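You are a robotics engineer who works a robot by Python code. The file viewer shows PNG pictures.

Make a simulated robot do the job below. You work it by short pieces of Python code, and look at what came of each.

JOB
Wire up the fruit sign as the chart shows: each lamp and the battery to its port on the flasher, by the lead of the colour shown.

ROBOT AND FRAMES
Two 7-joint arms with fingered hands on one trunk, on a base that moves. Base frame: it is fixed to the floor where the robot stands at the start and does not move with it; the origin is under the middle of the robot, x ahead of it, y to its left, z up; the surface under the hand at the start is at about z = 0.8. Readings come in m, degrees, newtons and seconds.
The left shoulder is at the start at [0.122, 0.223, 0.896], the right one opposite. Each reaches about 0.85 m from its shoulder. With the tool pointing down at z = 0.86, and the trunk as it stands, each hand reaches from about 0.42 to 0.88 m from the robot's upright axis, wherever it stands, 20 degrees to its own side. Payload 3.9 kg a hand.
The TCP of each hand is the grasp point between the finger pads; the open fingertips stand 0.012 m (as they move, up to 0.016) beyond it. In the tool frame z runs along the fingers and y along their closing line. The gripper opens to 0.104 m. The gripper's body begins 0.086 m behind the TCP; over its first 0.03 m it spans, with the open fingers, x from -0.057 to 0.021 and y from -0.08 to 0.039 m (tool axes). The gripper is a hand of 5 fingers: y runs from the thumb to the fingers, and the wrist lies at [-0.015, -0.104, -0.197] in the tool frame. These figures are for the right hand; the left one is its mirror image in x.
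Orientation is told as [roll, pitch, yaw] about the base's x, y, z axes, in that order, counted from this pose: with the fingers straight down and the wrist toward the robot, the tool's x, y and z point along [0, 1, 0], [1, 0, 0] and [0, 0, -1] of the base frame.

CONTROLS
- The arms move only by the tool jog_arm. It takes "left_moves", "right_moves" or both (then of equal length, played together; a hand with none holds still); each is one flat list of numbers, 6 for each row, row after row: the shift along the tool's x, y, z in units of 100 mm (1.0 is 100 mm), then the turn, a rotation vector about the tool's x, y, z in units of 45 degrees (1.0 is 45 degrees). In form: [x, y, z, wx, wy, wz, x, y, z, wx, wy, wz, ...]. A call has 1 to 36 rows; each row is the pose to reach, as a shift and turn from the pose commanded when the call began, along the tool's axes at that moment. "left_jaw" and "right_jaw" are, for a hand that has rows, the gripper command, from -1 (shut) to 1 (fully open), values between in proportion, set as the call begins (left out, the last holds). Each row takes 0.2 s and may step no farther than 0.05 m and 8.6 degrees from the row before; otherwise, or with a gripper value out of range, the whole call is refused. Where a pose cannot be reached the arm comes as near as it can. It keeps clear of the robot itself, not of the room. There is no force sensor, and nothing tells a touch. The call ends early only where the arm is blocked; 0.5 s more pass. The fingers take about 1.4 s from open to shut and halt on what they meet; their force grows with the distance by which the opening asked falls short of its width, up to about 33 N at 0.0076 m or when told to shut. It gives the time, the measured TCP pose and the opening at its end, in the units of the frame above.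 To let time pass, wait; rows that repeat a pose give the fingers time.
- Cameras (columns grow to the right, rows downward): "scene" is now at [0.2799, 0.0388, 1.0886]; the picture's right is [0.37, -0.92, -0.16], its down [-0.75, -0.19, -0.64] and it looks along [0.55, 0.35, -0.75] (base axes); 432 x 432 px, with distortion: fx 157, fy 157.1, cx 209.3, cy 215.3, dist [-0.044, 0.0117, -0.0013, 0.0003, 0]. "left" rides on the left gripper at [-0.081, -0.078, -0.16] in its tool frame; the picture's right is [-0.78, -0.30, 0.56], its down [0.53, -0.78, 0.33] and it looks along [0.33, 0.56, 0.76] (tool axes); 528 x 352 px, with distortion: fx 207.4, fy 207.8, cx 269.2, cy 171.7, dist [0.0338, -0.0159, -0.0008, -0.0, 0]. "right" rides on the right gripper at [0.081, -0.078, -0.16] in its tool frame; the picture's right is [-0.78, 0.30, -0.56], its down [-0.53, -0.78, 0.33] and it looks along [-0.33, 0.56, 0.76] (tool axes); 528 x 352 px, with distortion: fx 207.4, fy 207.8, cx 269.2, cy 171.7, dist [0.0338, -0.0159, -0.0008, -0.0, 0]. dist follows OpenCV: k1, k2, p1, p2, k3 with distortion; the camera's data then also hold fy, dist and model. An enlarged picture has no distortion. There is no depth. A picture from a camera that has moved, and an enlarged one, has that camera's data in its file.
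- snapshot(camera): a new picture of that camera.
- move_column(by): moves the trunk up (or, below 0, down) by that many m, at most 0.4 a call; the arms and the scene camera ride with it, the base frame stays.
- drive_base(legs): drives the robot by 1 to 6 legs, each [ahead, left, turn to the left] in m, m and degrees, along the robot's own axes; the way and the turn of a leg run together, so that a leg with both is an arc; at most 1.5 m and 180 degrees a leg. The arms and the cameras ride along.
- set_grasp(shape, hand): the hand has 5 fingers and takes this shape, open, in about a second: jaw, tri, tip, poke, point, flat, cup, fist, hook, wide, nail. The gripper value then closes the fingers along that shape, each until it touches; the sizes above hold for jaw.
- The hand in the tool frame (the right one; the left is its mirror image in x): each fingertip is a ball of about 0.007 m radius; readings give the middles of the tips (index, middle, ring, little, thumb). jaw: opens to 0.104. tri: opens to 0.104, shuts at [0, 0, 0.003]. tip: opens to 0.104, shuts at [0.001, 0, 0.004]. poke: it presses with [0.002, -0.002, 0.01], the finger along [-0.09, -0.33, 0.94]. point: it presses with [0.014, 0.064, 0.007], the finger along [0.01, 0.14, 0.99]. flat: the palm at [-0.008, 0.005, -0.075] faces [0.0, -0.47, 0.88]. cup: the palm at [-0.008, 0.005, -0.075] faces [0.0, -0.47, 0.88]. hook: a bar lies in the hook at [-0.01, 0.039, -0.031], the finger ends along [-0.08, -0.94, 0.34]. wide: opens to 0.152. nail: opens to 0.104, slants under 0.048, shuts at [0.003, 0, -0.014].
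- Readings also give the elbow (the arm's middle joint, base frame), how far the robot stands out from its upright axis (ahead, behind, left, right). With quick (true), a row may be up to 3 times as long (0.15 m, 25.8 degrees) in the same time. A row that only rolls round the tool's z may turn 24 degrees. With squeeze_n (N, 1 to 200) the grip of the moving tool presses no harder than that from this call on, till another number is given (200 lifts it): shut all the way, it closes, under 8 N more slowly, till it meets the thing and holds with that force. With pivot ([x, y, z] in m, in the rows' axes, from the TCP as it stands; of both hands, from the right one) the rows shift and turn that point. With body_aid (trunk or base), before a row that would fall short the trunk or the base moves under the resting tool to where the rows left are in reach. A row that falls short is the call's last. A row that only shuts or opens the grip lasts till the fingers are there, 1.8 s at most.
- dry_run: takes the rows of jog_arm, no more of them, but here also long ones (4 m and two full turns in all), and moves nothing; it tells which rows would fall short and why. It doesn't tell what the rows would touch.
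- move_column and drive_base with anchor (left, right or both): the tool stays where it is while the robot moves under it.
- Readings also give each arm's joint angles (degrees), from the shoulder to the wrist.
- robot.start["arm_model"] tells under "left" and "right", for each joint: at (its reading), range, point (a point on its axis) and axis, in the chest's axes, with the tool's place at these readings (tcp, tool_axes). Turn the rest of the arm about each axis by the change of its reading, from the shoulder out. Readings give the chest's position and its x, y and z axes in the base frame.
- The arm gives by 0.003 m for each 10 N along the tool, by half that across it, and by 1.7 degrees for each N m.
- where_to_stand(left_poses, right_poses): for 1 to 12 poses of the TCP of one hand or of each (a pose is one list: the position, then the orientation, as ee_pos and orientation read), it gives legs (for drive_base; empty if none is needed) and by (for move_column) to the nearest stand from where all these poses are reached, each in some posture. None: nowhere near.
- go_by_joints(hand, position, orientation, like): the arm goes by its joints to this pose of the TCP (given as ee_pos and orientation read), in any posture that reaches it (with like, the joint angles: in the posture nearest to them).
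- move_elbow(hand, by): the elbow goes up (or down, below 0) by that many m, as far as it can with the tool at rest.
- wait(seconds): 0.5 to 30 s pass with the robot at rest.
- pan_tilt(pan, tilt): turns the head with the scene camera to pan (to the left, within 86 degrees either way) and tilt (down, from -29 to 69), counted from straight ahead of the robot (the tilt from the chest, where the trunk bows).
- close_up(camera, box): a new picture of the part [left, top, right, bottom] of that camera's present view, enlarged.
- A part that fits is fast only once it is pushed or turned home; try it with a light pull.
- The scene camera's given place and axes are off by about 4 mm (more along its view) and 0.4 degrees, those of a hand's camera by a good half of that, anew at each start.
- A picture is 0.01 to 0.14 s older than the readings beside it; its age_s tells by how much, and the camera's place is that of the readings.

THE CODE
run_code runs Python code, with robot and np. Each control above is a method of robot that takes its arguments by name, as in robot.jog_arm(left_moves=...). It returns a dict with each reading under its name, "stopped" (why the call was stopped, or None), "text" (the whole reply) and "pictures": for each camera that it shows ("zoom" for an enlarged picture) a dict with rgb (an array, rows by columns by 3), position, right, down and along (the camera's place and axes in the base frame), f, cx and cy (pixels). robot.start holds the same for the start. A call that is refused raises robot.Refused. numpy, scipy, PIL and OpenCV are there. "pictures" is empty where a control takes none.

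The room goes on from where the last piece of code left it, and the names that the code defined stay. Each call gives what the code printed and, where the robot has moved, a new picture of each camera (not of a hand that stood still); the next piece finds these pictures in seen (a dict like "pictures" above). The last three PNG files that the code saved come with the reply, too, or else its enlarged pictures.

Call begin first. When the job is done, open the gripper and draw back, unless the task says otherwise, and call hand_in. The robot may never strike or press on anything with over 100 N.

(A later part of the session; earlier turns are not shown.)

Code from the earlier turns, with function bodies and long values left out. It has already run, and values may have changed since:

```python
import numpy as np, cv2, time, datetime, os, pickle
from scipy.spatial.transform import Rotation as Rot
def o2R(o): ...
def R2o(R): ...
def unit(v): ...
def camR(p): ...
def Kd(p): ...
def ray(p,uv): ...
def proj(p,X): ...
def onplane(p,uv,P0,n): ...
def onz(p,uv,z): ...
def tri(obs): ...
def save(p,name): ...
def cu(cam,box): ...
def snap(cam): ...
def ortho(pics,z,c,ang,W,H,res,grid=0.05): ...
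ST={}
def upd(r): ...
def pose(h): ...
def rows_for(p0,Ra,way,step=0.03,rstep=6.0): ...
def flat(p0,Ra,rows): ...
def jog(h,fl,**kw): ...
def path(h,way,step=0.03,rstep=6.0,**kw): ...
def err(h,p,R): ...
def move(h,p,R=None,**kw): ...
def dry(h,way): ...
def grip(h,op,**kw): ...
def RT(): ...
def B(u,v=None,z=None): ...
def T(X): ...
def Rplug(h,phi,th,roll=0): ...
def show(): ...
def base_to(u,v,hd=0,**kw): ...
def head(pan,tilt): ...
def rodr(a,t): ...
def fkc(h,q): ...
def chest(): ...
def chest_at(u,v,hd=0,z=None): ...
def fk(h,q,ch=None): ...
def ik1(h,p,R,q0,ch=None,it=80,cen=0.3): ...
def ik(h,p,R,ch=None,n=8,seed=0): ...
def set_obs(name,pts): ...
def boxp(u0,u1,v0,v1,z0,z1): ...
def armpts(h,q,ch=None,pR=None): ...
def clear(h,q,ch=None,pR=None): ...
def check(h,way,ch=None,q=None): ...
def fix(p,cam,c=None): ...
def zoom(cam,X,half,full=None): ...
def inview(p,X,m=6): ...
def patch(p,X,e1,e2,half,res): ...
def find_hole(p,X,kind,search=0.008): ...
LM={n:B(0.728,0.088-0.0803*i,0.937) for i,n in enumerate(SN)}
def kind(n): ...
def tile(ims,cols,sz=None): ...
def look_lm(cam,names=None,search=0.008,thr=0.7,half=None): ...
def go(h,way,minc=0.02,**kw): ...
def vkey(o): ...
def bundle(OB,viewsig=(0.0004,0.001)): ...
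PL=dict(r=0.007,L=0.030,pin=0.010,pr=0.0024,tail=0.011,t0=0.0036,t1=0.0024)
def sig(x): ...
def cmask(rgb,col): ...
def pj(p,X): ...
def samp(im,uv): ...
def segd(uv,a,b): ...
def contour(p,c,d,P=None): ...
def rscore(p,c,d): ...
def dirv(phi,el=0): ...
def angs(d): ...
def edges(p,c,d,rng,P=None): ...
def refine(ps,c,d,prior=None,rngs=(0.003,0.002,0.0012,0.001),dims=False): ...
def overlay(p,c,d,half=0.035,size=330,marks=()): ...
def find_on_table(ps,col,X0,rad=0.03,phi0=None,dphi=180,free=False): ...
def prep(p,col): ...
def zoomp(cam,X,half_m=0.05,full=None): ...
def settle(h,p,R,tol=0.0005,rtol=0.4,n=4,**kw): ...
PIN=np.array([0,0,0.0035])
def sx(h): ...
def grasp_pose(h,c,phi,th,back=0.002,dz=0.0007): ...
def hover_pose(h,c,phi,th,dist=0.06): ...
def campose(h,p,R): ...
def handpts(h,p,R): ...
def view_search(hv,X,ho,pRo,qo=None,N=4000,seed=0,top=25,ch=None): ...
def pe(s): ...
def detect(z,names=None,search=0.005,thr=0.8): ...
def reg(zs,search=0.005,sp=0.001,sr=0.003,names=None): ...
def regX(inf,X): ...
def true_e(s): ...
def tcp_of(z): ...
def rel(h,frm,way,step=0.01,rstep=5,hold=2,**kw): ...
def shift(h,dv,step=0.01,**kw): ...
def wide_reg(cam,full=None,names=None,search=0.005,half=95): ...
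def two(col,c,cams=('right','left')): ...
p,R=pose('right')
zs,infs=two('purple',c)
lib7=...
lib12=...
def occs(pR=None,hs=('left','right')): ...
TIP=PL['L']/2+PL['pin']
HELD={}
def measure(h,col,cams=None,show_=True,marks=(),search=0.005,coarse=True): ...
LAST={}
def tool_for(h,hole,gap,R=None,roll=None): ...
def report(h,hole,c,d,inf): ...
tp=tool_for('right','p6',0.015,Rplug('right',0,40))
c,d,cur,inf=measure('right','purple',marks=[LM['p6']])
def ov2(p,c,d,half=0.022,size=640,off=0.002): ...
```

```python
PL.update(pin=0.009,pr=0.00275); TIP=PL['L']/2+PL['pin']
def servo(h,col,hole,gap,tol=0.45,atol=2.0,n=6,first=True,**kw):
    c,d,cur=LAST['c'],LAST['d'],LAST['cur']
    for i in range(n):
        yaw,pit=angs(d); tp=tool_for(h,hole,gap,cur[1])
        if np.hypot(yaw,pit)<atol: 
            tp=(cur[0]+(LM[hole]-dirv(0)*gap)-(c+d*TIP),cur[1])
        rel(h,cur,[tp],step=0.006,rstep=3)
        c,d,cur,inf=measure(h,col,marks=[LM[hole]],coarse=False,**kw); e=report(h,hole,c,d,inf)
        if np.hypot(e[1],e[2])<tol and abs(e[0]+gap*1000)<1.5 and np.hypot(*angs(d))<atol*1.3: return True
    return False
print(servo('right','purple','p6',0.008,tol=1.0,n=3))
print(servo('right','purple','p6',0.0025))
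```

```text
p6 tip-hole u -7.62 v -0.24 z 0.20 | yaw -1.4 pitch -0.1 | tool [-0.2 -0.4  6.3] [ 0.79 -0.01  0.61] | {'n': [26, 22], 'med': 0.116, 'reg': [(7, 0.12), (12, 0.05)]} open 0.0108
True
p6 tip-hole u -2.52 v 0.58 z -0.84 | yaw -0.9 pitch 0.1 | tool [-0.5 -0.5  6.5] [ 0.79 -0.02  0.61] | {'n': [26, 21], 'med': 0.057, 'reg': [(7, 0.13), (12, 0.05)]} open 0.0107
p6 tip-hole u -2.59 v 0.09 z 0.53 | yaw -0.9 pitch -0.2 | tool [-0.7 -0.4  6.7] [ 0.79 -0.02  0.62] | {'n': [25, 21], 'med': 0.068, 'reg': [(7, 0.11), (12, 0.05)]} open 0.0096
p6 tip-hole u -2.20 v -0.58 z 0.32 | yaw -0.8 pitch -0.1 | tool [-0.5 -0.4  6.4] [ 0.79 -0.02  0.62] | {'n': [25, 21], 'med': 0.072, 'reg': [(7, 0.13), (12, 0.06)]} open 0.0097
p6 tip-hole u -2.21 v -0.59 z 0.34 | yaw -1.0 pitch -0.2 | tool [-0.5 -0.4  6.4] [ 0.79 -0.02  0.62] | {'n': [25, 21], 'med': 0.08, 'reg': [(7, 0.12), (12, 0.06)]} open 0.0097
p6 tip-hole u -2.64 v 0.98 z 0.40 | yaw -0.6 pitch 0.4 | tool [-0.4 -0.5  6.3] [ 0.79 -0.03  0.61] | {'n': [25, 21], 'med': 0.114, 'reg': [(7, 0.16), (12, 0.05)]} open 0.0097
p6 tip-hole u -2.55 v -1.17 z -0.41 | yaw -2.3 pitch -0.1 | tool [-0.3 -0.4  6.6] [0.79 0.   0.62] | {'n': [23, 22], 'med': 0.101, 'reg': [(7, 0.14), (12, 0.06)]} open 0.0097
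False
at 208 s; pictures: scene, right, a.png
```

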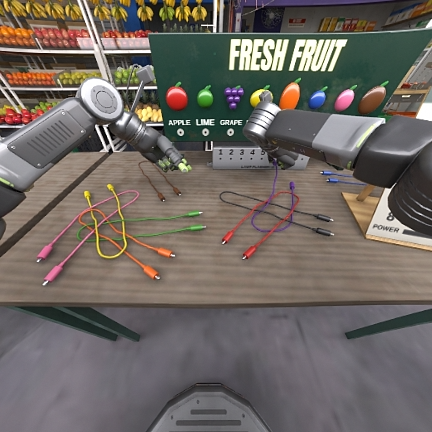

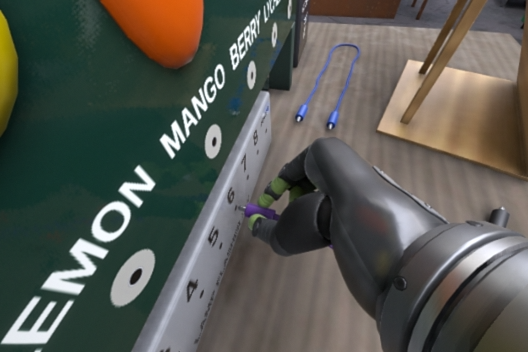

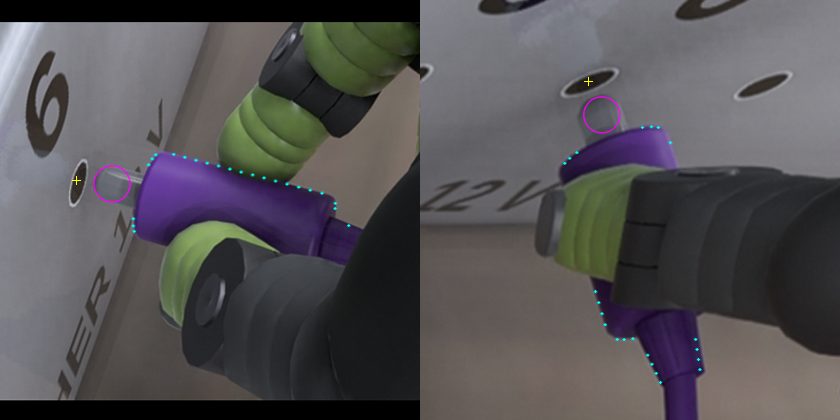

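```python
def servo(h,col,hole,gap,tol=0.65,atol=2.5,n=6,**kw):
    c,d,cur=LAST['c'],LAST['d'],LAST['cur']
    for i in range(n+1):
        e=T(c+d*TIP-LM[hole])*1000; an=np.hypot(*angs(d))
        if np.hypot(e[1],e[2])<tol and abs(e[0]+gap*1000)<1.5 and an<atol*1.2: return True
        if i==n: return False
        if an<atol:
            dv=(LM[hole]-dirv(0)*gap)-(c+d*TIP); tp=(cur[0]+dv*(0.6 if np.linalg.norm(dv)<0.002 else 1),cur[1])
        else: tp=tool_for(h,hole,gap,cur[1])
        rel(h,cur,[tp],step=0.006,rstep=3)
        c,d,cur,inf=measure(h,col,marks=[LM[hole]],coarse=False,**kw); report(h,hole,c,d,inf)
print(servo('right','purple','p6',0.0025))
def push(h,col,hole,mm,**kw):
    cur=LAST['cur']; rel(h,cur,[(cur[0]+dirv(0)*mm/1000,cur[1])],step=0.002)
    c,d,cur,inf=measure(h,col,marks=[LM[hole]],coarse=False,**kw); return report(h,hole,c,d,inf)
e=push('right','purple','p6',5.5)
if e[0]>1.5: e=push('right','purple','p6',9-e[0]+0.5)
```

```text
p6 tip-hole u -2.65 v -0.15 z 0.04 | yaw -2.6 pitch -0.6 | tool [-0.2 -0.6  6.3] [0.78 0.01 0.62] | {'n': [23, 21], 'med': 0.078, 'reg': [(7, 0.14), (12, 0.07)]} open 0.0097
True
p6 tip-hole u 3.01 v 0.11 z 4.21 | yaw -2.2 pitch -1.7 | tool [2.8 0.3 2.7] [ 0.77 -0.    0.64] | {'n': [0, 0], 'med': 9, 'reg': [(7, 0.14), (12, 0.06)]} open 0.0064
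p6 tip-hole u 9.99 v -0.06 z 1.85 | yaw -2.1 pitch -1.0 | tool [ 1.2 -0.5  4.7] [0.78 0.   0.63] | {'n': [0, 0], 'med': 9, 'reg': [(6, 0.08), (9, 0.05)]} open 0.0000
at 217 s; pictures: scene, right, a.png
```

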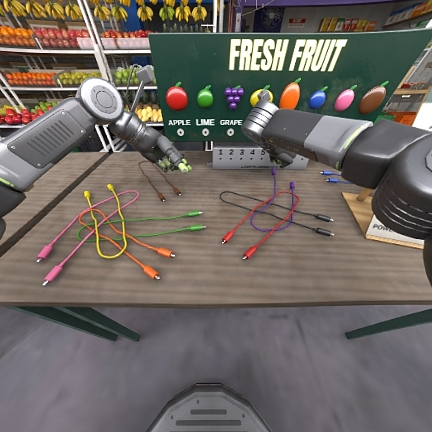

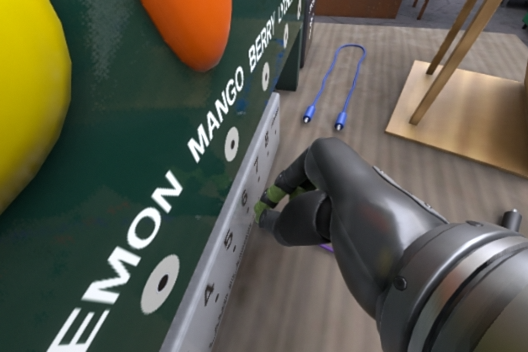

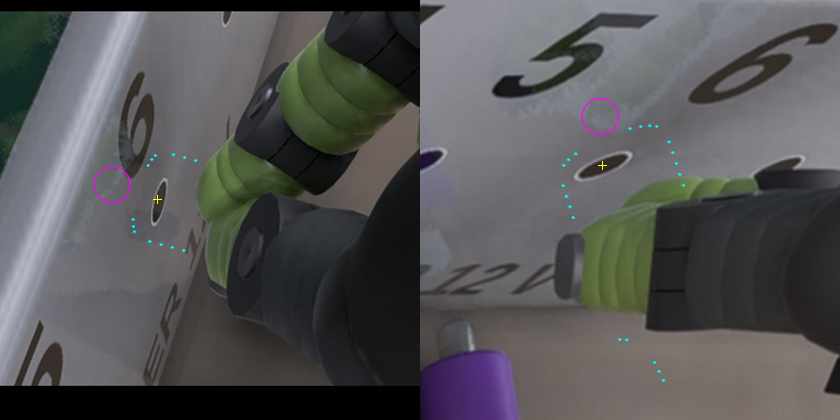

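```python
shift('right',B(-0.05,0.0,0.03),0.015); grip('right',0.034)
z=zoomp('right',B(0.68,-0.24,0.81),0.07); save(z,'a.png')
z=zoomp('left',B(0.70,-0.24,0.83),0.05); save(z,'b.png'); show()
```

```text
left T [0.5813 0.0589 0.8835] o [-45.4, 25.8, 24.6] open 0.0976 q [121.9, 28.7, -74.6, 65.1, 104.0, -73.4, 63.9] elb [0.2972 0.3644 0.9438]
right T [ 0.665  -0.2343  0.8816] o [37.9, -0.3, -69.1] open 0.0353 q [142.2, 17.2, -117.9, 64.3, -108.8, 89.5, -33.7] elb [ 0.2839 -0.3027  1.0345]
base T [-0.1218  0.0014] 0.05000000000000071 chest [-0.0302  0.0015  0.908 ] trav [-0.05, 0.341] t 221.4
at 222 s; pictures: scene, right, a.png, b.png
```

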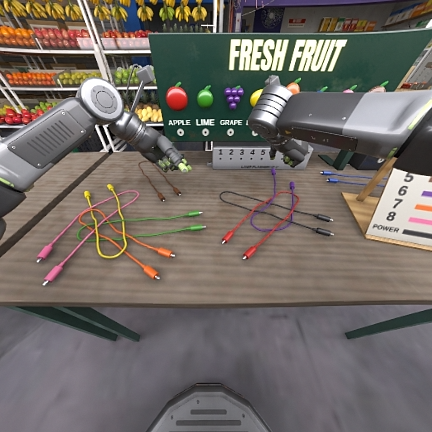

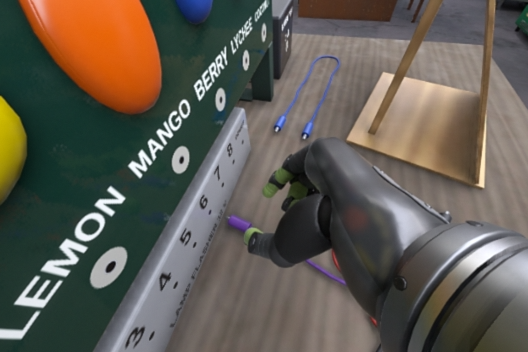

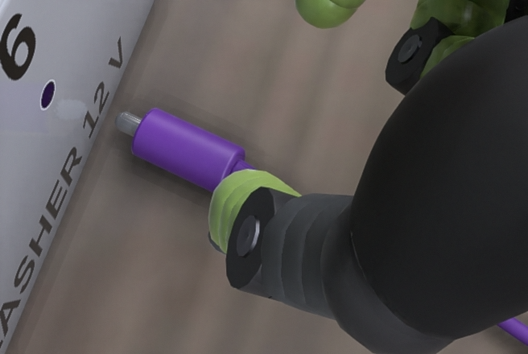

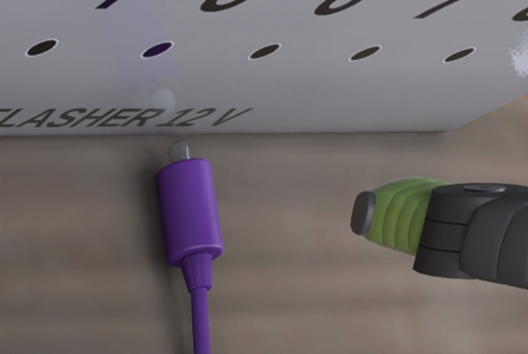

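```python
def true_tcp(h,**kw):
    w=wide_reg(h); zz,inf=reg([w],**kw); return tcp_of(zz[0]),inf
g0=grasp_pose('right',B(0.665,-0.16,0.8068),0,40,dz=0.006)
go('right',[(g0[0]+[0,0,0.04],g0[1])],minc=0); cur,_=true_tcp('right'); rel('right',cur,[g0])
for i in range(7):
    cur,inf=true_tcp('right'); t=np.array(ST['right_fingertips']); print(i,'pinch z',round((cur[0]+cur[1]@PIN)[2],4),'tips z',[(round((cur[0]+cur[1]@t[k])[2],4)) for k in(0,4)],R2o(cur[1]).round(1),t[[0,4]].ravel(),inf['rms'])
    if i<6: shift('right',[0,0,-0.0015])
z=zoomp('left',cur[0],0.04); save(z,'a.png')
shift('right',[0,0,0.03])
```

```text
0 pinch z 0.813 tips z [np.float64(0.812), np.float64(0.8127)] [ 40.    0.2 -66.8] [-0.0005  0.0244  0.0042 -0.0005 -0.025   0.0035] 0.05
1 pinch z 0.8114 tips z [np.float64(0.8104), np.float64(0.8111)] [ 39.9   0.2 -66.8] [-0.0005  0.0244  0.0042 -0.0005 -0.025   0.0035] 0.06
2 pinch z 0.8099 tips z [np.float64(0.809), np.float64(0.8097)] [ 39.9   0.2 -66.8] [-0.0005  0.0244  0.0042 -0.0005 -0.025   0.0035] 0.06
3 pinch z 0.8092 tips z [np.float64(0.8082), np.float64(0.8105)] [ 40.    0.2 -66.8] [-0.0005  0.0244  0.0042  0.001  -0.0252  0.0027] 0.07
4 pinch z 0.8094 tips z [np.float64(0.8083), np.float64(0.8089)] [ 40.2   0.2 -67. ] [-0.0002  0.0237  0.0046 -0.0002 -0.0255  0.004 ] 0.06
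5 pinch z 0.8067 tips z [np.float64(0.8099), np.float64(0.8105)] [ 40.1   0.2 -66.9] [ 0.0023  0.0104  0.0013  0.0021 -0.0128  0.0004] 0.07
6 pinch z 0.8094 tips z [np.float64(0.8096), np.float64(0.8107)] [ 40.4   0.2 -66.9] [ 0.0004  0.0263  0.0036  0.0012 -0.0279  0.003 ] 0.07
at 236 s; pictures: scene, right, a.png
```

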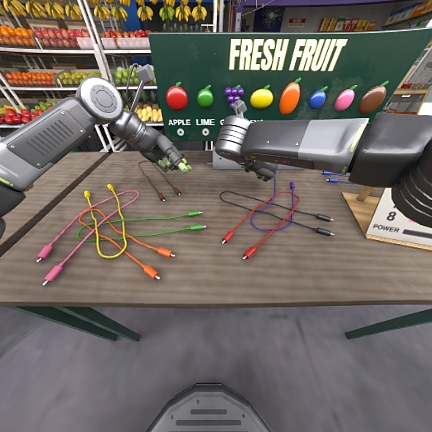

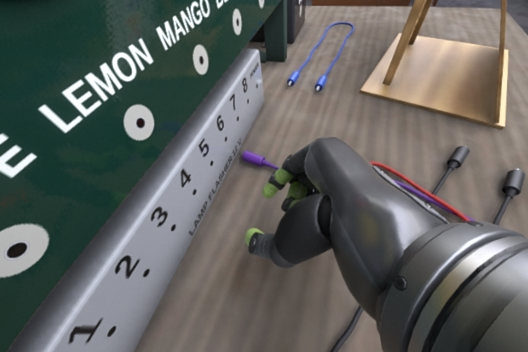

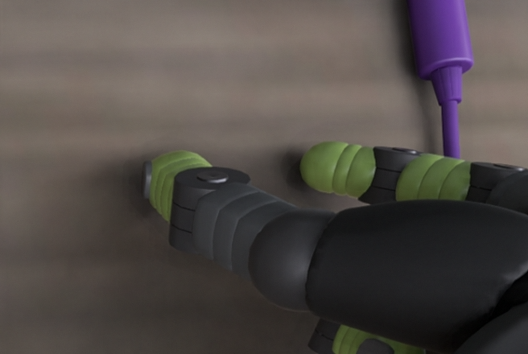

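```python
lib13=r'''
def flipcheck(ps,c,d):
    f=lambda dd:sum(samp(p['M'],pj(p,np.array([c-dd*s for s in(0.019,0.022,0.025)]))).mean() for p in ps)
    return f(-d)>f(d)+0.3
def locate(cam,col,X,rad=0.02,phi0=None,dphi=20,half=0.05,doreg=True):
    full=snap(cam); z=zoomp(cam,X,half,full); w=wide_reg(cam,full) if doreg else None; ri=dict(n=0)
    if w is not None:
        zz,ri=reg([z,w]); 
        if ri['n']>=3 and ri['rms']<0.3: z=zz[0]
        else: ri=dict(n=0)
    c,d,inf=find_on_table([z],col,X,rad,phi0,dphi)
    if phi0 is None and flipcheck([z],c,d): c,d,inf=find_on_table([z],col,c,0.01,angs(-d)[0],8)
    inf['reg']=ri['n']; print('locate',cam,col,T(c)[:2],round(angs(d)[0],1),inf); return c,d,z,inf
def hover(h,col,c,ph,th=40,op=0.032,via=(),rev=False,minc=0.015):
    if abs(ST[h+'_opening']-op)>0.004: grip(h,op)
    go(h,list(via)+[hover_pose(h,c,ph+180*rev,th)],minc=minc)
    upd(robot.wait(seconds=0.5))
    c,d,z,inf=locate(h,col,c,0.015,ph,20); LAST.update(c=c,d=d,z=z,th=th,rev=rev,inf=inf); save(overlay(z,c,d,0.045,400),'a.png'); return c,d
def pick(h,col,sq=200,back=0.002,dz=0.0015,lift=0.04):
    c,d,z,th,rev=[LAST[k] for k in('c','d','z','th','rev')]; ph=angs(d)[0]+180*rev; gp=grasp_pose(h,c,ph,th,back,dz); cur=tcp_of(z)
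    rel(h,cur,[(gp[0]+[0,0,0.03],gp[1]),(gp[0]+[0,0,0.009],gp[1])],step=0.012)
    c2,d2,z,inf=locate(h,col,c,0.008,angs(d)[0],8,half=0.035)
    if inf['n'][0]>=14 and inf['med']<0.3 and np.linalg.norm(c2-c)<0.005: c=c2
    gp=grasp_pose(h,c,ph,th,back,dz); cur=tcp_of(z); ims=[overlay(z,c,d,0.035,330)]
    rel(h,cur,[(gp[0]+[0,0,0.006],gp[1]),gp],step=0.004)
    jog(h,[0]*6*8,jaw=-1,squeeze_n=sq); o1=ST[h+'_opening']
    shift(h,[0,0,lift],0.008); print('opening',o1,ST[h+'_opening'],np.array(ST[h+'_fingertips'])[[0,4]].ravel())
    HELD[h]=(gp[1].T@(c-gp[0]-[0,0,0.001]),gp[1].T@d)
    p,R=pose(h); z=zoomp(h,p+R@HELD[h][0],0.035); p,R=tcp_of(z); ims.append(overlay(z,p+R@HELD[h][0],R@HELD[h][1],0.035,330)); save(tile(ims,2),'a.png')
    return ST[h+'_opening']>0.006
'''
open('lib13.py','w').write(lib13); exec(lib13)
c,d,z,inf=locate('right','purple',B(0.705,-0.235,0.807),0.03)
c,d=hover('right','purple',c,angs(d)[0],via=[(pose('right')[0]+[0,0,0.02],pose('right')[1])])
print(pick('right','purple'))
```

```text
locate right purple [ 0.7038 -0.2432] -11.2 {'n': [46], 'med': 0.104, 'sc': [0.71], 'blob': 1, 'reg': 9}
locate right purple [ 0.7038 -0.2431] -11.6 {'n': [46], 'med': 0.174, 'sc': [0.71], 'blob': 1, 'reg': 8}
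locate right purple [ 0.7037 -0.2431] -9.9 {'n': [43], 'med': 0.171, 'sc': [0.63], 'blob': 1, 'reg': 7}
opening 0.0058 0.0002 [ 0.0062 -0.023  -0.0098 -0.0067  0.0112 -0.0051]
False
at 252 s; pictures: scene, right, a.png
```

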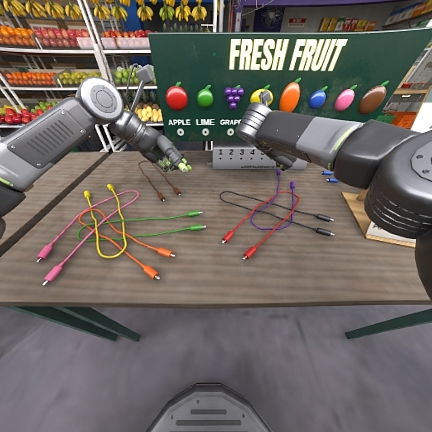

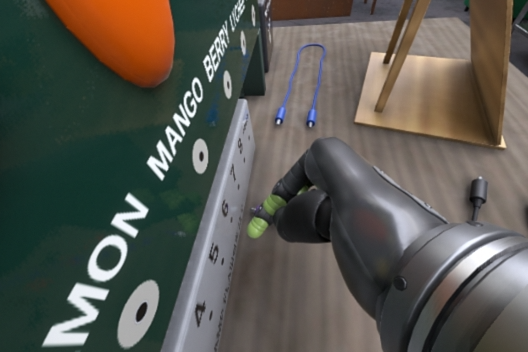

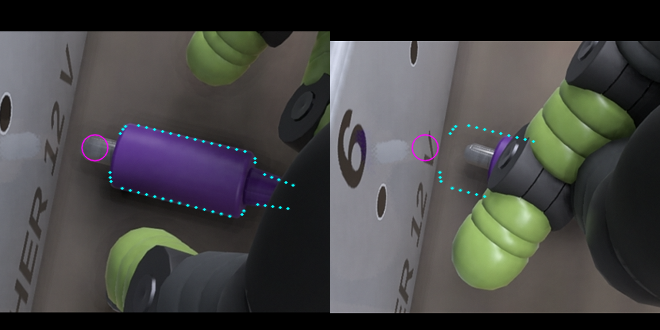

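```python
grip('right',0.034,squeeze_n=10); shift('right',B(-0.03,0.02,0.02),0.015); print(ST['right_fingertips'])
c,d,z,inf=locate('right','purple',B(0.70,-0.243,0.807),0.03)
c,d=hover('right','purple',c,angs(d)[0])
print(pick('right','purple',sq=10))
c,d,cur,inf=measure('right','purple'); report('right','p6',c,d,inf)
```

```text
[[0.001, 0.024, 0.0049], [-0.0093, -0.0049, -0.0471], [-0.0253, -0.0072, -0.056], [-0.0368, -0.0079, -0.0621], [0.0002, -0.0243, 0.0035]]
locate right purple [ 0.7011 -0.2606] -16.1 {'n': [46], 'med': 0.173, 'sc': [0.71], 'blob': 1, 'reg': 8}
locate right purple [ 0.7012 -0.2606] -16.1 {'n': [46], 'med': 0.169, 'sc': [0.71], 'blob': 1, 'reg': 7}
locate right purple [ 0.7011 -0.2604] -14.3 {'n': [41], 'med': 0.172, 'sc': [0.61], 'blob': 1, 'reg': 6}
opening 0.0059 0.0078 [ 0.001   0.0105  0.0045  0.0009 -0.014   0.0028]
True
p6 tip-hole u -6.62 v -28.17 z 3.36 | yaw -11.4 pitch 4.8 | tool [ 0.1 -2.5  6. ] [ 0.81 -0.08  0.58] | {'n': [25, 18], 'med': 0.096, 'reg': [(3, 0.04), (12, 0.07)]} open 0.0078
at 269 s; pictures: scene, right, a.png
```

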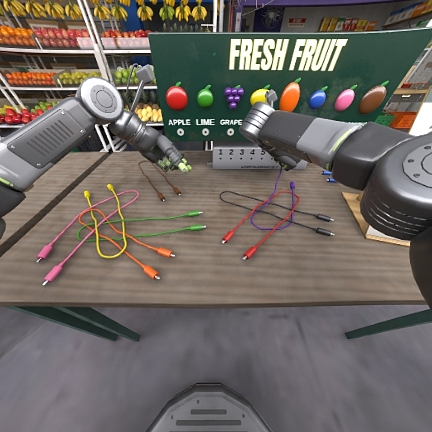

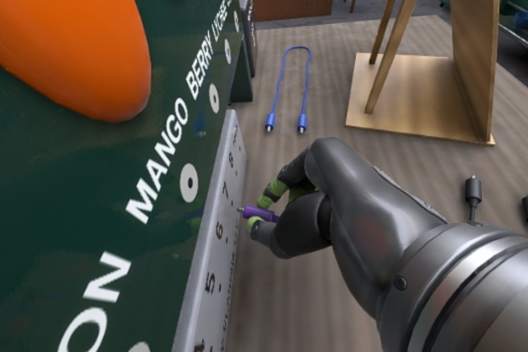

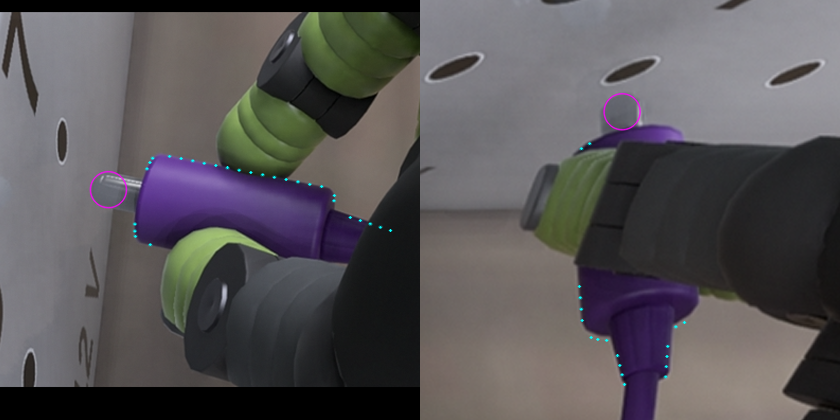

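```python
print(servo('right','purple','p6',0.007,tol=1.2,n=3)); print(servo('right','purple','p6',0.0015))
ims=[]
for i in range(5):
    e=push('right','purple','p6',1.0); print('    tcp',T(LAST['cur'][0]-LM['p6']).round(4)*1000,np.array(ST['right_fingertips'])[[0,4]].ravel()*1000)
    ims+=[overlay(z,LAST['c'],LAST['d'],0.028,300,[LM['p6']]) for z in LAST['zs']]
    if abs(LAST['d'][2])>0.12 or ST['right_opening']<0.005: break
save(tile(ims,4),'a.png')
```

```text
p6 tip-hole u -6.83 v -1.43 z -1.63 | yaw -4.2 pitch -1.5 | tool [ 0.4 -2.9  6.8] [ 0.8  -0.01  0.6 ] | {'n': [25, 20], 'med': 0.088, 'reg': [(7, 0.14), (12, 0.05)]} open 0.0068
p6 tip-hole u -7.03 v 0.01 z -1.03 | yaw 0.0 pitch -0.1 | tool [ 0.4 -2.7  7.2] [ 0.8  -0.01  0.6 ] | {'n': [25, 23], 'med': 0.086, 'reg': [(7, 0.13), (12, 0.04)]} open 0.0068
True
p6 tip-hole u -1.07 v -0.06 z 0.30 | yaw -0.2 pitch -0.2 | tool [ 0.2 -2.8  6.7] [ 0.8 -0.   0.6] | {'n': [25, 22], 'med': 0.092, 'reg': [(7, 0.17), (12, 0.08)]} open 0.0068
True
p6 tip-hole u -1.49 v 0.73 z 0.97 | yaw 1.0 pitch 0.8 | tool [-0.  -3.1  6.3] [ 0.81 -0.02  0.59] | {'n': [24, 23], 'med': 0.073, 'reg': [(7, 0.14), (12, 0.07)]} open 0.0089
    tcp [-28.2  -2.7   5.7] [  1.3   9.    3.9   0.9 -14.    2.9]
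p6 tip-hole u 0.07 v 0.64 z 0.89 | yaw -0.9 pitch 0.9 | tool [ 0.2 -3.1  6.4] [0.81 0.01 0.59] | {'n': [24, 21], 'med': 0.077, 'reg': [(5, 0.02), (10, 0.05)]} open 0.0090
    tcp [-27.   -2.    5.6] [  1.3   9.    3.9   1.9 -14.7   3.8]
p6 tip-hole u 0.67 v 0.67 z 0.87 | yaw 1.0 pitch 1.1 | tool [-0.4 -2.9  6.6] [ 0.81 -0.02  0.59] | {'n': [25, 24], 'med': 0.114, 'reg': [(5, 0.02), (10, 0.03)]} open 0.0090
    tcp [-26.   -2.5   6. ] [  1.3   9.    3.9   2.  -15.    2.7]
p6 tip-hole u 0.64 v 0.57 z 0.82 | yaw 0.6 pitch 0.8 | tool [-0.4 -2.9  6.5] [ 0.81 -0.02  0.59] | {'n': [25, 24], 'med': 0.08, 'reg': [(5, 0.02), (10, 0.06)]} open 0.0090
    tcp [-26.   -2.5   6. ] [  1.3   9.    3.9   2.  -15.    2.7]
p6 tip-hole u 1.60 v 0.60 z 0.77 | yaw -0.2 pitch 0.9 | tool [-0.7 -2.9  6.6] [ 0.81 -0.    0.59] | {'n': [22, 24], 'med': 0.096, 'reg': [(5, 0.05), (10, 0.07)]} open 0.0072
    tcp [-24.8  -2.2   6.2] [  1.6   7.8   3.6   1.6 -13.2   2.6]
at 286 s; pictures: scene, right, a.png
```

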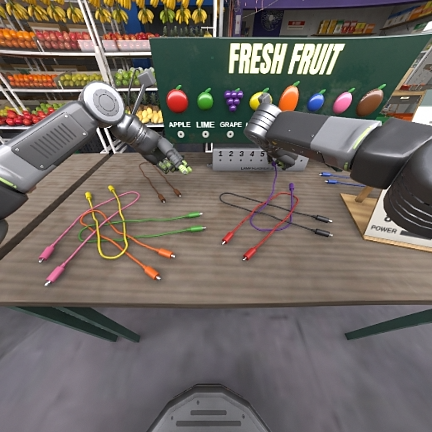

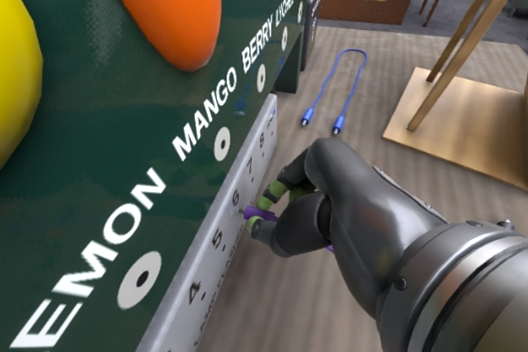

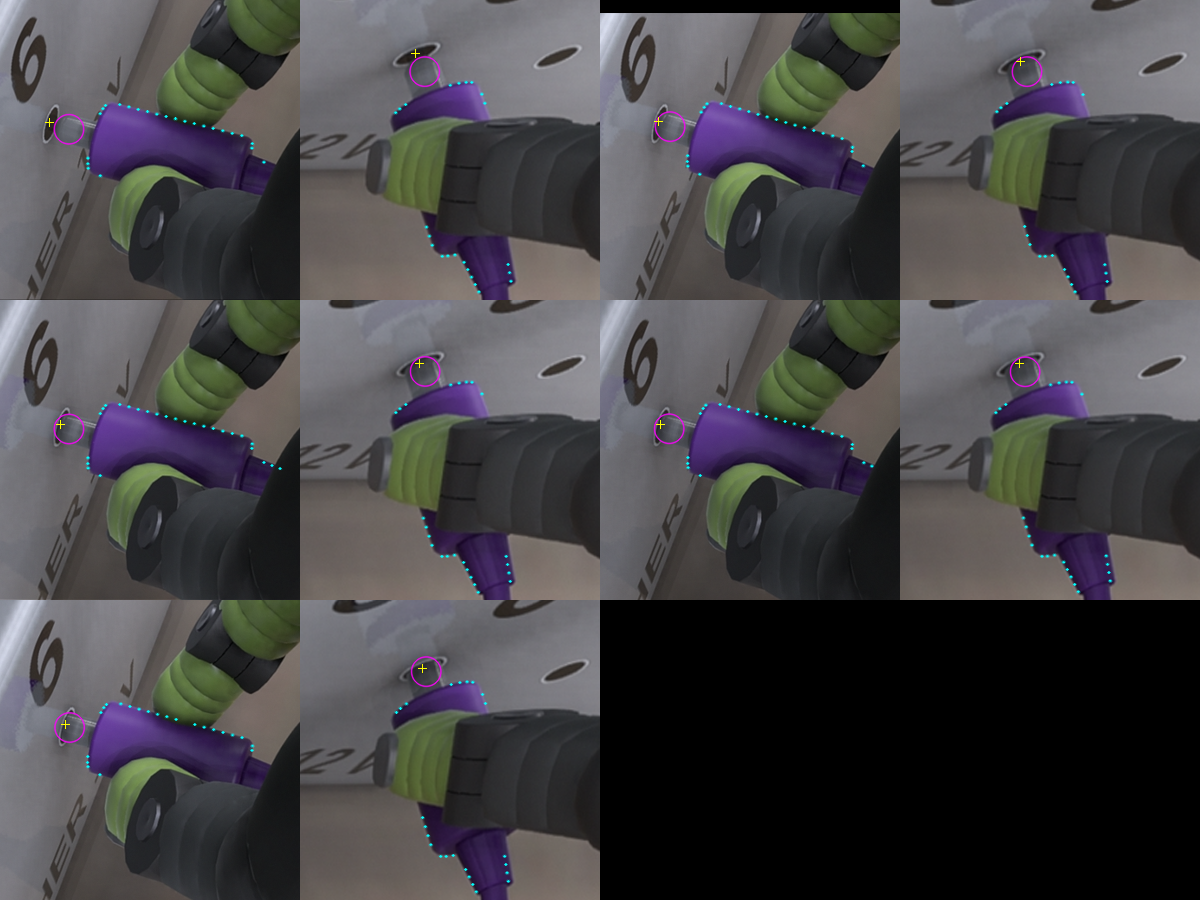

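```python
def push(h,col,hole,mm,dv=0,dz=0,**kw):
    cur=LAST['cur']; rel(h,cur,[(cur[0]+B(mm,dv,dz)/1000,cur[1])],step=0.002)
    c,d,cur,inf=measure(h,col,marks=[LM[hole]],coarse=False,**kw); e=T(c+d*TIP-LM[hole])*1000
    print('push %.1f: tip %s ang %.1f %.1f tcp %s tool %s n %s med %s tips %s'%(mm,e.round(1),*angs(d),(T(cur[0]-LM[hole])*1000).round(1),(HELD[h][0]*1000).round(1),inf['n'],inf['med'],(np.array(ST[h+'_fingertips'])[[0,4]].ravel()*1000).round(0))); return e
ims=[]
for i in range(4):
    e=push('right','purple','p6',1.2,*((-0.4,-0.5) if i==0 else (0,0)))
    ims+=[overlay(z,LAST['c'],LAST['d'],0.028,300,[LM['p6']]) for z in LAST['zs']]
    if abs(LAST['d'][2])>0.12 or ST['right_opening']<0.004: break
save(tile(ims,4),'a.png')
```

```text
push 1.2: tip [2.2 0.7 0.9] ang 2.3 1.6 tcp [-23.9  -3.    6.3] tool [-1.1 -2.9  6.6] n [22, 23] med 0.085 tips [  2.   8.   4.   1. -14.   4.]
push 1.2: tip [3.1 0.6 0.8] ang 1.6 1.2 tcp [-23.  -3.   6.] tool [-0.9 -3.   6.3] n [21, 24] med 0.097 tips [  2.   8.   4.   2. -13.   3.]
push 1.2: tip [3.4 0.6 0.9] ang 2.3 0.8 tcp [-22.4  -3.1   6.4] tool [-1.2 -2.9  6.3] n [21, 24] med 0.107 tips [  2.   8.   4.   2. -13.   3.]
push 1.2: tip [3.7 0.6 0.7] ang 2.7 -0.8 tcp [-21.8  -3.3   6.9] tool [-1.5 -2.8  6.2] n [21, 25] med 0.092 tips [  2.   8.   4.   2. -13.   3.]
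at 295 s; pictures: scene, right, a.png
```

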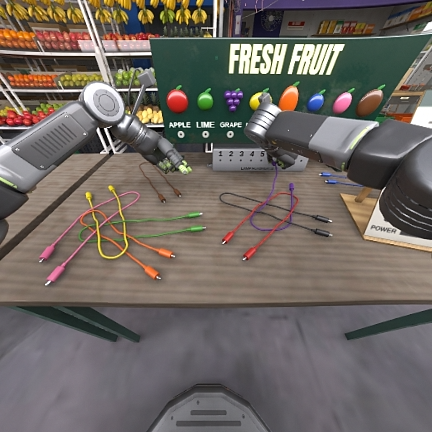

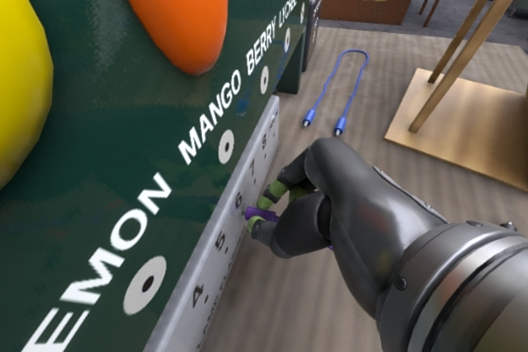

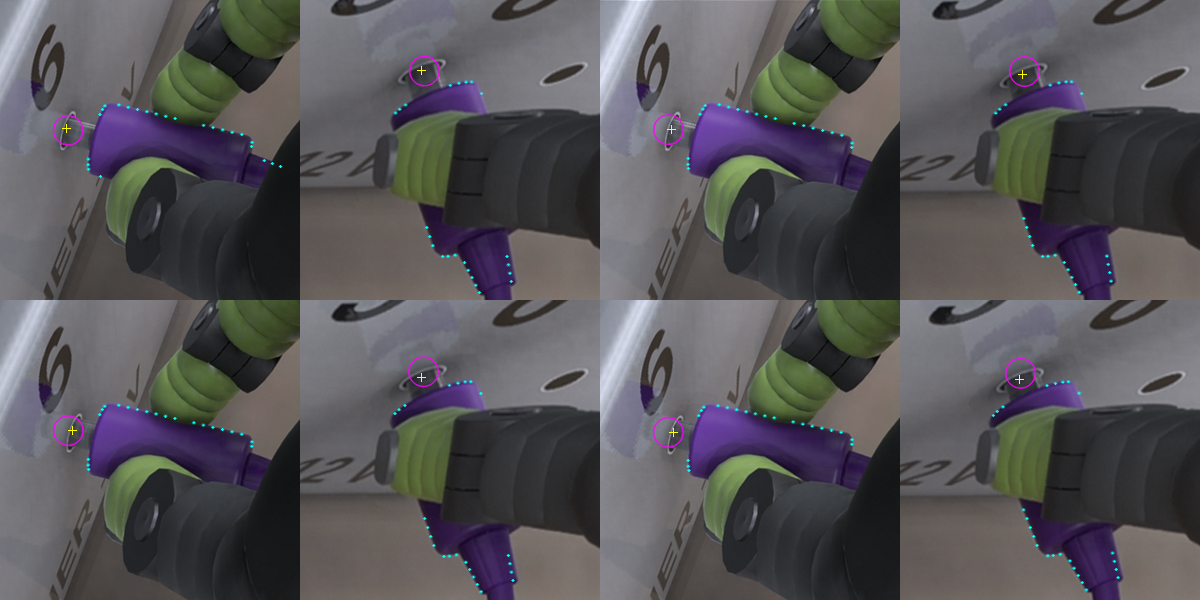

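```python
ims=[]
for i in range(4):
    yaw,pit=angs(LAST['d'])
    e=push('right','purple','p6',1.0 if i else 0.0,np.radians(yaw)*24*0.8,np.radians(pit)*24*0.8)
    ims+=[overlay(z,LAST['c'],LAST['d'],0.028,300,[LM['p6']]) for z in LAST['zs']]
    if abs(LAST['d'][2])>0.12 or ST['right_opening']<0.004: break
save(tile(ims,4),'a.png')
```

```text
push 0.0: tip [4.  0.7 0.7] ang 2.7 -1.0 tcp [-21.6  -3.    6.7] tool [-1.2 -2.7  6. ] n [23, 24] med 0.097 tips [  2.   8.   4.   2. -13.   3.]
push 1.0: tip [4.2 0.5 0.6] ang 0.8 -1.1 tcp [-21.2  -2.3   6.8] tool [-1.5 -2.6  6.1] n [20, 24] med 0.085 tips [  2.   8.   4.   2. -13.   3.]
push 1.0: tip [13.7 -0.1 -8.5] ang -0.8 -31.0 tcp [-18.   -1.2   9.1] tool [ 6.1 -1.5 11.8] n [0, 0] med 9 tips [ 2.  5.  3.  3. -8.  2.]
at 302 s; pictures: scene, right, a.png
```

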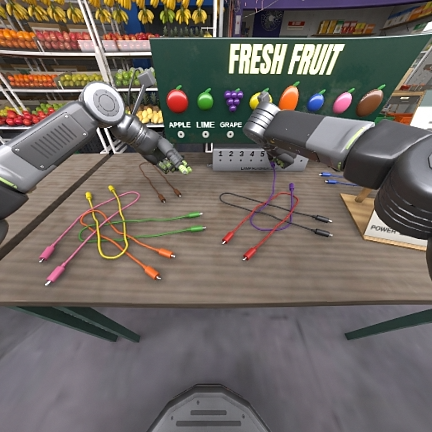

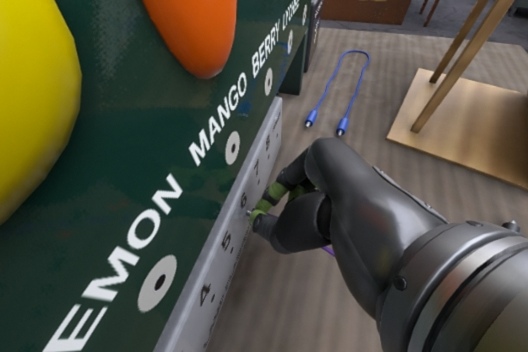

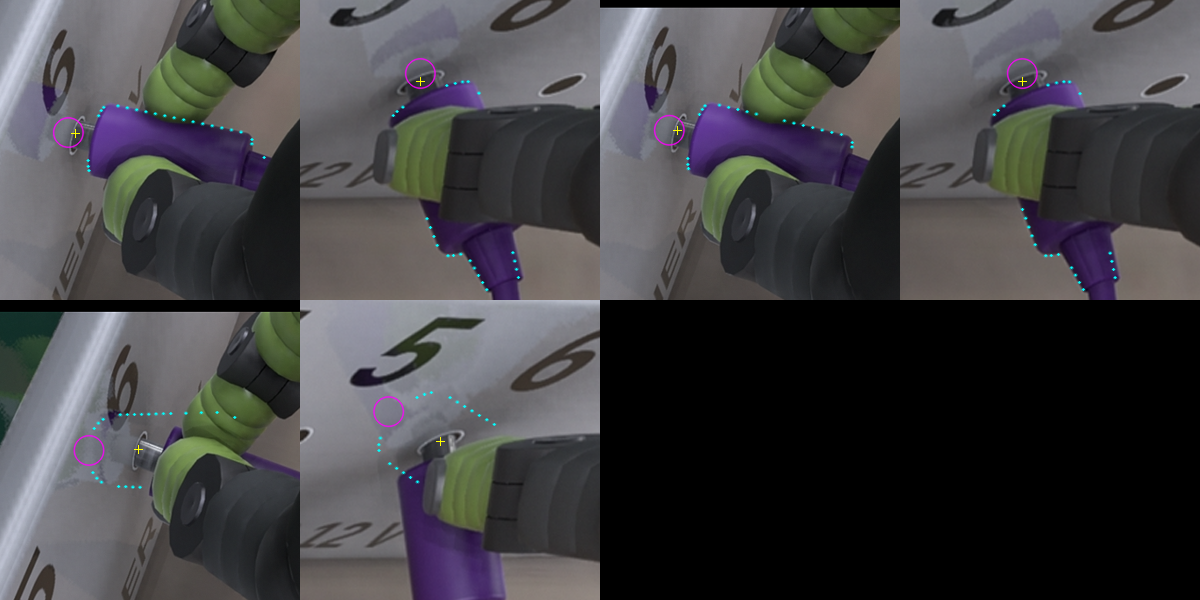

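```python
shift('right',B(-0.004,0,0.012),0.004); shift('right',B(-0.03,0.01,0.02),0.01); grip('right',0.032)
def seat(col,hole,cams=('right','left'),d0=None,depth=None,img=True):
    zs=[]
    for cam in cams:
        full=snap(cam); z=zoomp(cam,LM[hole]-dirv(0)*0.018,0.04,full); w=wide_reg(cam,full); zz,inf=reg([z,w] if w else [z]); zs.append(prep(zz[0],col))
    H=LM[hole]+B(0,0.0006,0.0008); best=None
    for dep in (0.002,0.004,0.006,0.009):
        for yw in(-10,0,10):
            for pt in(-5,0,5,10,15,20):
                d=dirv(yw,pt); c=H+d*(dep-TIP); sc=sum(rscore(z,c,d) for z in zs)
                if best is None or sc>best[0]: best=(sc,c,d)
    pr=lambda c,d:list(np.cross(H-c,d)/0.0005)
    c,d,inf=refine(zs,best[1],best[2],pr); e=T(c+d*TIP-LM[hole])*1000
    print('seat',hole,col,'tip',e.round(1),'ang %.1f %.1f'%angs(d),inf)
    if img: save(tile([overlay(z,c,d,0.032,420,[LM[hole]]) for z in zs],len(zs)),'a.png')
    return c,d,zs,inf
c,d,zs,inf=seat('purple','p6')
```

```text
seat p6 purple tip [4.  0.3 0.7] ang -1.1 7.1 {'n': [48, 46], 'med': 0.092}
at 310 s; pictures: scene, right, a.png
```

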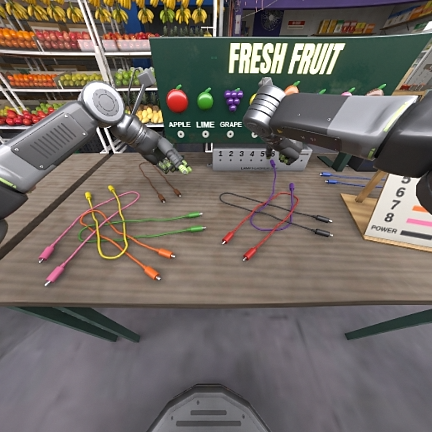

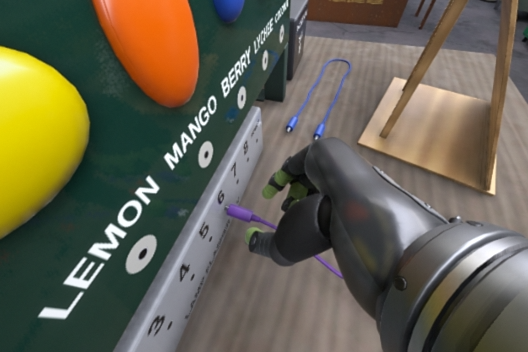

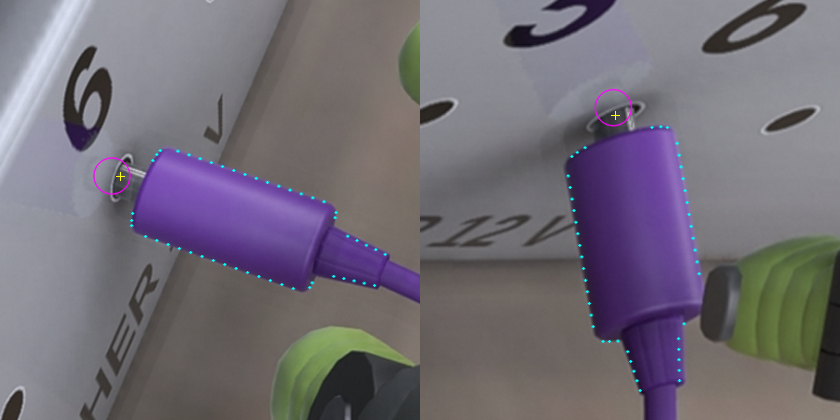

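```python
PIN2=np.array([0.0012,-0.001,0.0033])
def regrasp(h,col,c,d,zs,sq=14,back=0.003,low=0.0005,th=40,op=0.026):
    yaw,pit=angs(d); R=Rplug(h,0,th); cur=tcp_of(zs[0]); g=c-d*back-[0,0,low]-R@(PIN2*sx(h))
    if abs(ST[h+'_opening']-op)>0.003: grip(h,op)
    rel(h,cur,[(g+B(-0.004,0,0.022),R),(g+[0,0,0.004],R)],step=0.008)
    cur,inf=true_tcp(h); rel(h,cur,[(g,R)],step=0.003); cur,inf=true_tcp(h); print('regrasp err',T(cur[0]-g)*1000)
    if np.linalg.norm(cur[0]-g)>0.0009:
        rel(h,cur,[(cur[0]+0.7*(g-cur[0]),cur[1])],step=0.003); cur,inf=true_tcp(h); print('regrasp err',T(cur[0]-g)*1000)
    jog(h,[0]*6*8,jaw=-1,squeeze_n=sq); HELD[h]=(cur[1].T@(c-cur[0]),cur[1].T@d)
regrasp('right','purple',c,d,zs)
c,d,cur,inf=measure('right','purple',coarse=False); report('right','p6',c,d,inf); print(np.array(ST['right_fingertips'])[[0,4]].ravel())
```

```text
regrasp err [ 0.2787 -0.4101 -0.2413]
p6 tip-hole u 3.78 v 0.80 z 1.01 | yaw -0.0 pitch 4.7 | tool [ 4.7 -1.6  2.9] [0.82 0.   0.58] | {'n': [30, 12], 'med': 0.095, 'reg': [(5, 0.03), (10, 0.04)]} open 0.0070
[ 0.0012  0.0087  0.0035  0.0007 -0.0127  0.0031]
at 318 s; pictures: scene, right, a.png
```

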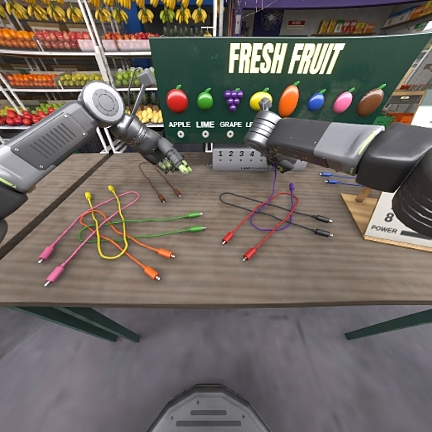

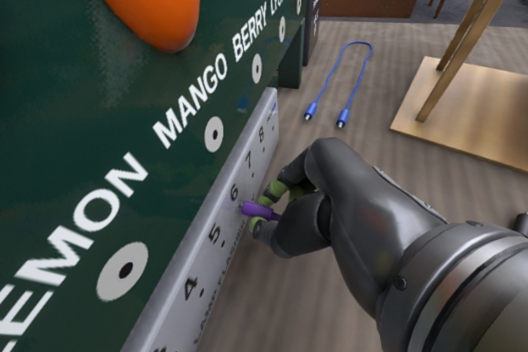

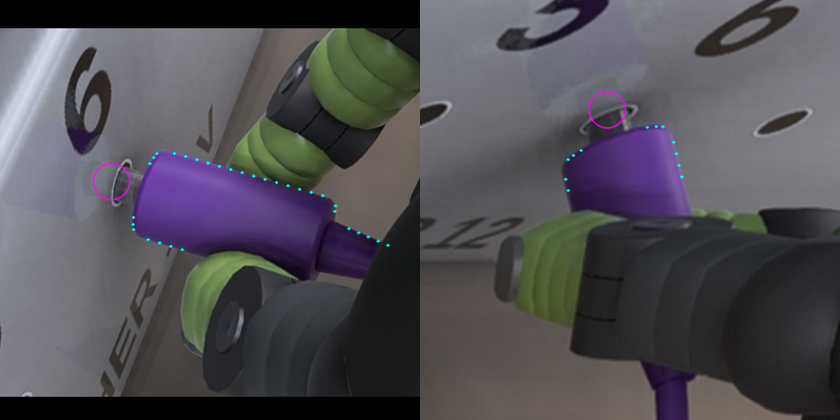

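```python
ims=[]
for i in range(7):
    yaw,pit=angs(LAST['d'])
    e=push('right','purple','p6',1.5 if i else 0.5,np.radians(yaw)*24*0.7,np.radians(pit)*24*0.7)
    ims+=[overlay(z,LAST['c'],LAST['d'],0.028,240,[LM['p6']]) for z in LAST['zs']]
    if abs(LAST['d'][2])>0.12 or ST['right_opening']<0.004 or e[0]>8.3: break
save(tile(ims,4),'a.png')
```

```text
push 0.5: tip [3.8 0.8 1. ] ang -0.0 2.1 tcp [-24.7  -0.7   0. ] tool [ 4.3 -1.5  3.4] n [30, 12] med 0.09 tips [  2.   9.   5.   0. -14.   4.]
push 1.5: tip [4.  0.6 0.6] ang -0.1 -3.7 tcp [-23.8  -0.7   0.2] tool [ 4.9 -1.3  1.7] n [29, 13] med 0.095 tips [  1.   9.   4.   1. -13.   2.]
push 1.5: tip [4.1 0.8 1.1] ang -0.4 -1.1 tcp [-23.2  -0.2  -0.2] tool [ 4.4 -1.2  1.5] n [29, 12] med 0.075 tips [  1.   9.   4.   1. -13.   2.]
push 1.5: tip [4.2 0.8 1.1] ang -0.2 -0.8 tcp [-22.9  -0.4  -0.3] tool [ 4.3 -1.3  1.2] n [28, 12] med 0.085 tips [  1.   9.   4.   1. -13.   2.]
push 1.5: tip [4.4 0.8 1.1] ang 0.4 -0.8 tcp [-22.   -0.7  -0.5] tool [ 3.9 -1.3  0.7] n [28, 12] med 0.088 tips [  1.   9.   4.   1. -13.   2.]
push 1.5: tip [4.9 0.7 0.8] ang 1.6 -1.2 tcp [-20.8  -1.4  -0.7] tool [ 3.5 -1.4  0.2] n [27, 11] med 0.079 tips [  1.   9.   4.   1. -13.   2.]
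push 1.5: tip [7.8 0.6 0.7] ang 1.0 -0.2 tcp [-18.3  -1.1  -1.5] tool [ 3.8 -1.3  0.2] n [28, 12] med 0.101 tips [  1.   9.   4.   1. -13.   2.]
at 332 s; pictures: scene, right, a.png
```

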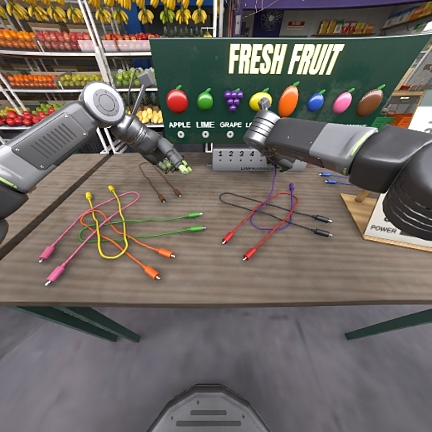

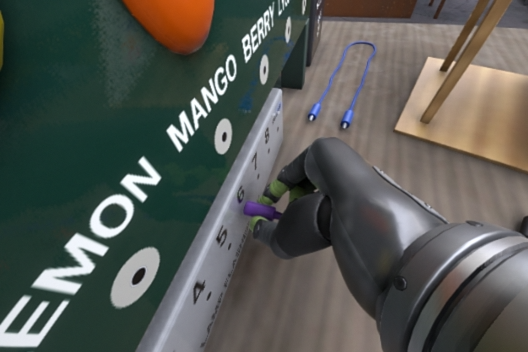

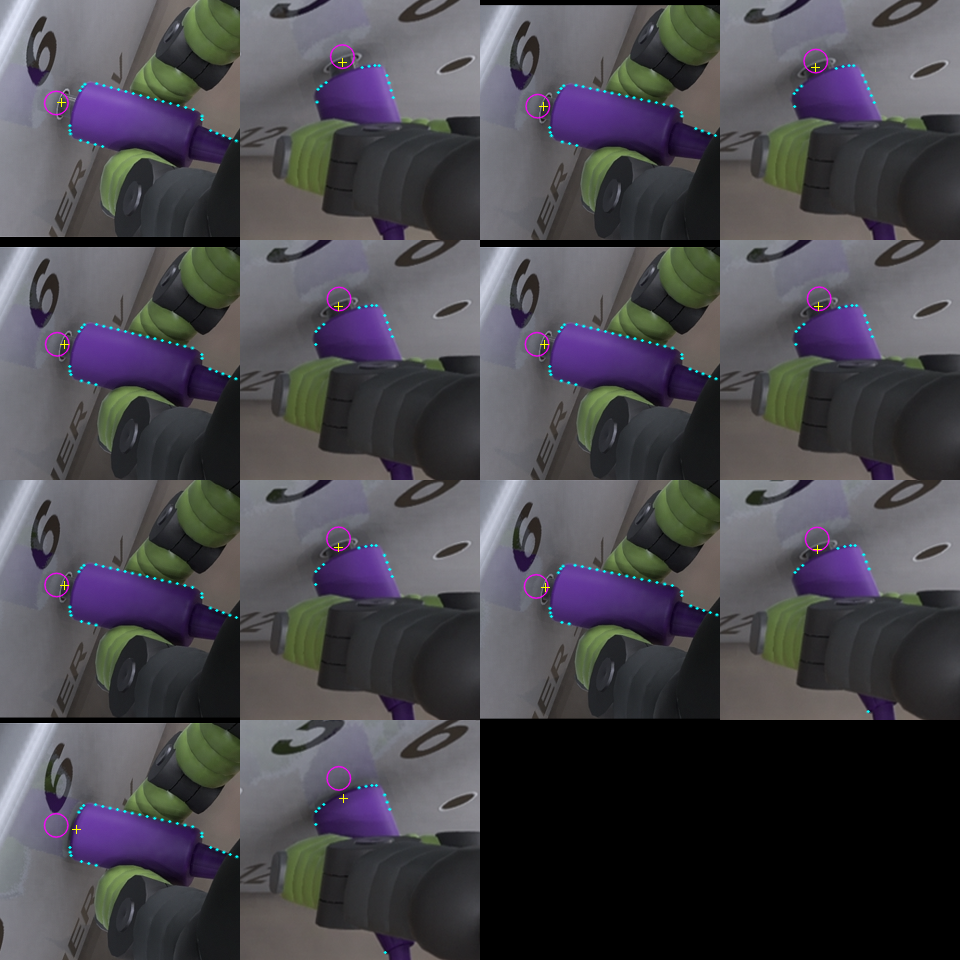

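```python
for i in range(3):
    yaw,pit=angs(LAST['d'])
    e=push('right','purple','p6',1.2,np.radians(yaw)*24*0.5,np.radians(pit)*24*0.5)
save(tile([ov2(z,LAST['c'],LAST['d'],0.02,500,0.01) for z in LAST['zs']],2),'a.png')
```

```text
push 1.2: tip [8.9 0.6 0.7] ang 0.3 1.0 tcp [-17.4  -1.   -2.1] tool [ 4.  -1.4  0.2] n [27, 12] med 0.079 tips [  1.   9.   4.   1. -13.   2.]
push 1.2: tip [9.1 0.7 0.8] ang 0.7 0.7 tcp [-16.7  -1.1  -1.9] tool [ 3.7 -1.4 -0. ] n [26, 12] med 0.086 tips [  1.   9.   4.   1. -13.   2.]
push 1.2: tip [9.3 0.6 0.8] ang 1.1 1.9 tcp [-15.6  -1.2  -2.4] tool [ 3.  -1.4 -0.8] n [24, 12] med 0.078 tips [  1.   9.   4.   1. -13.   2.]
at 339 s; pictures: scene, a.png
```

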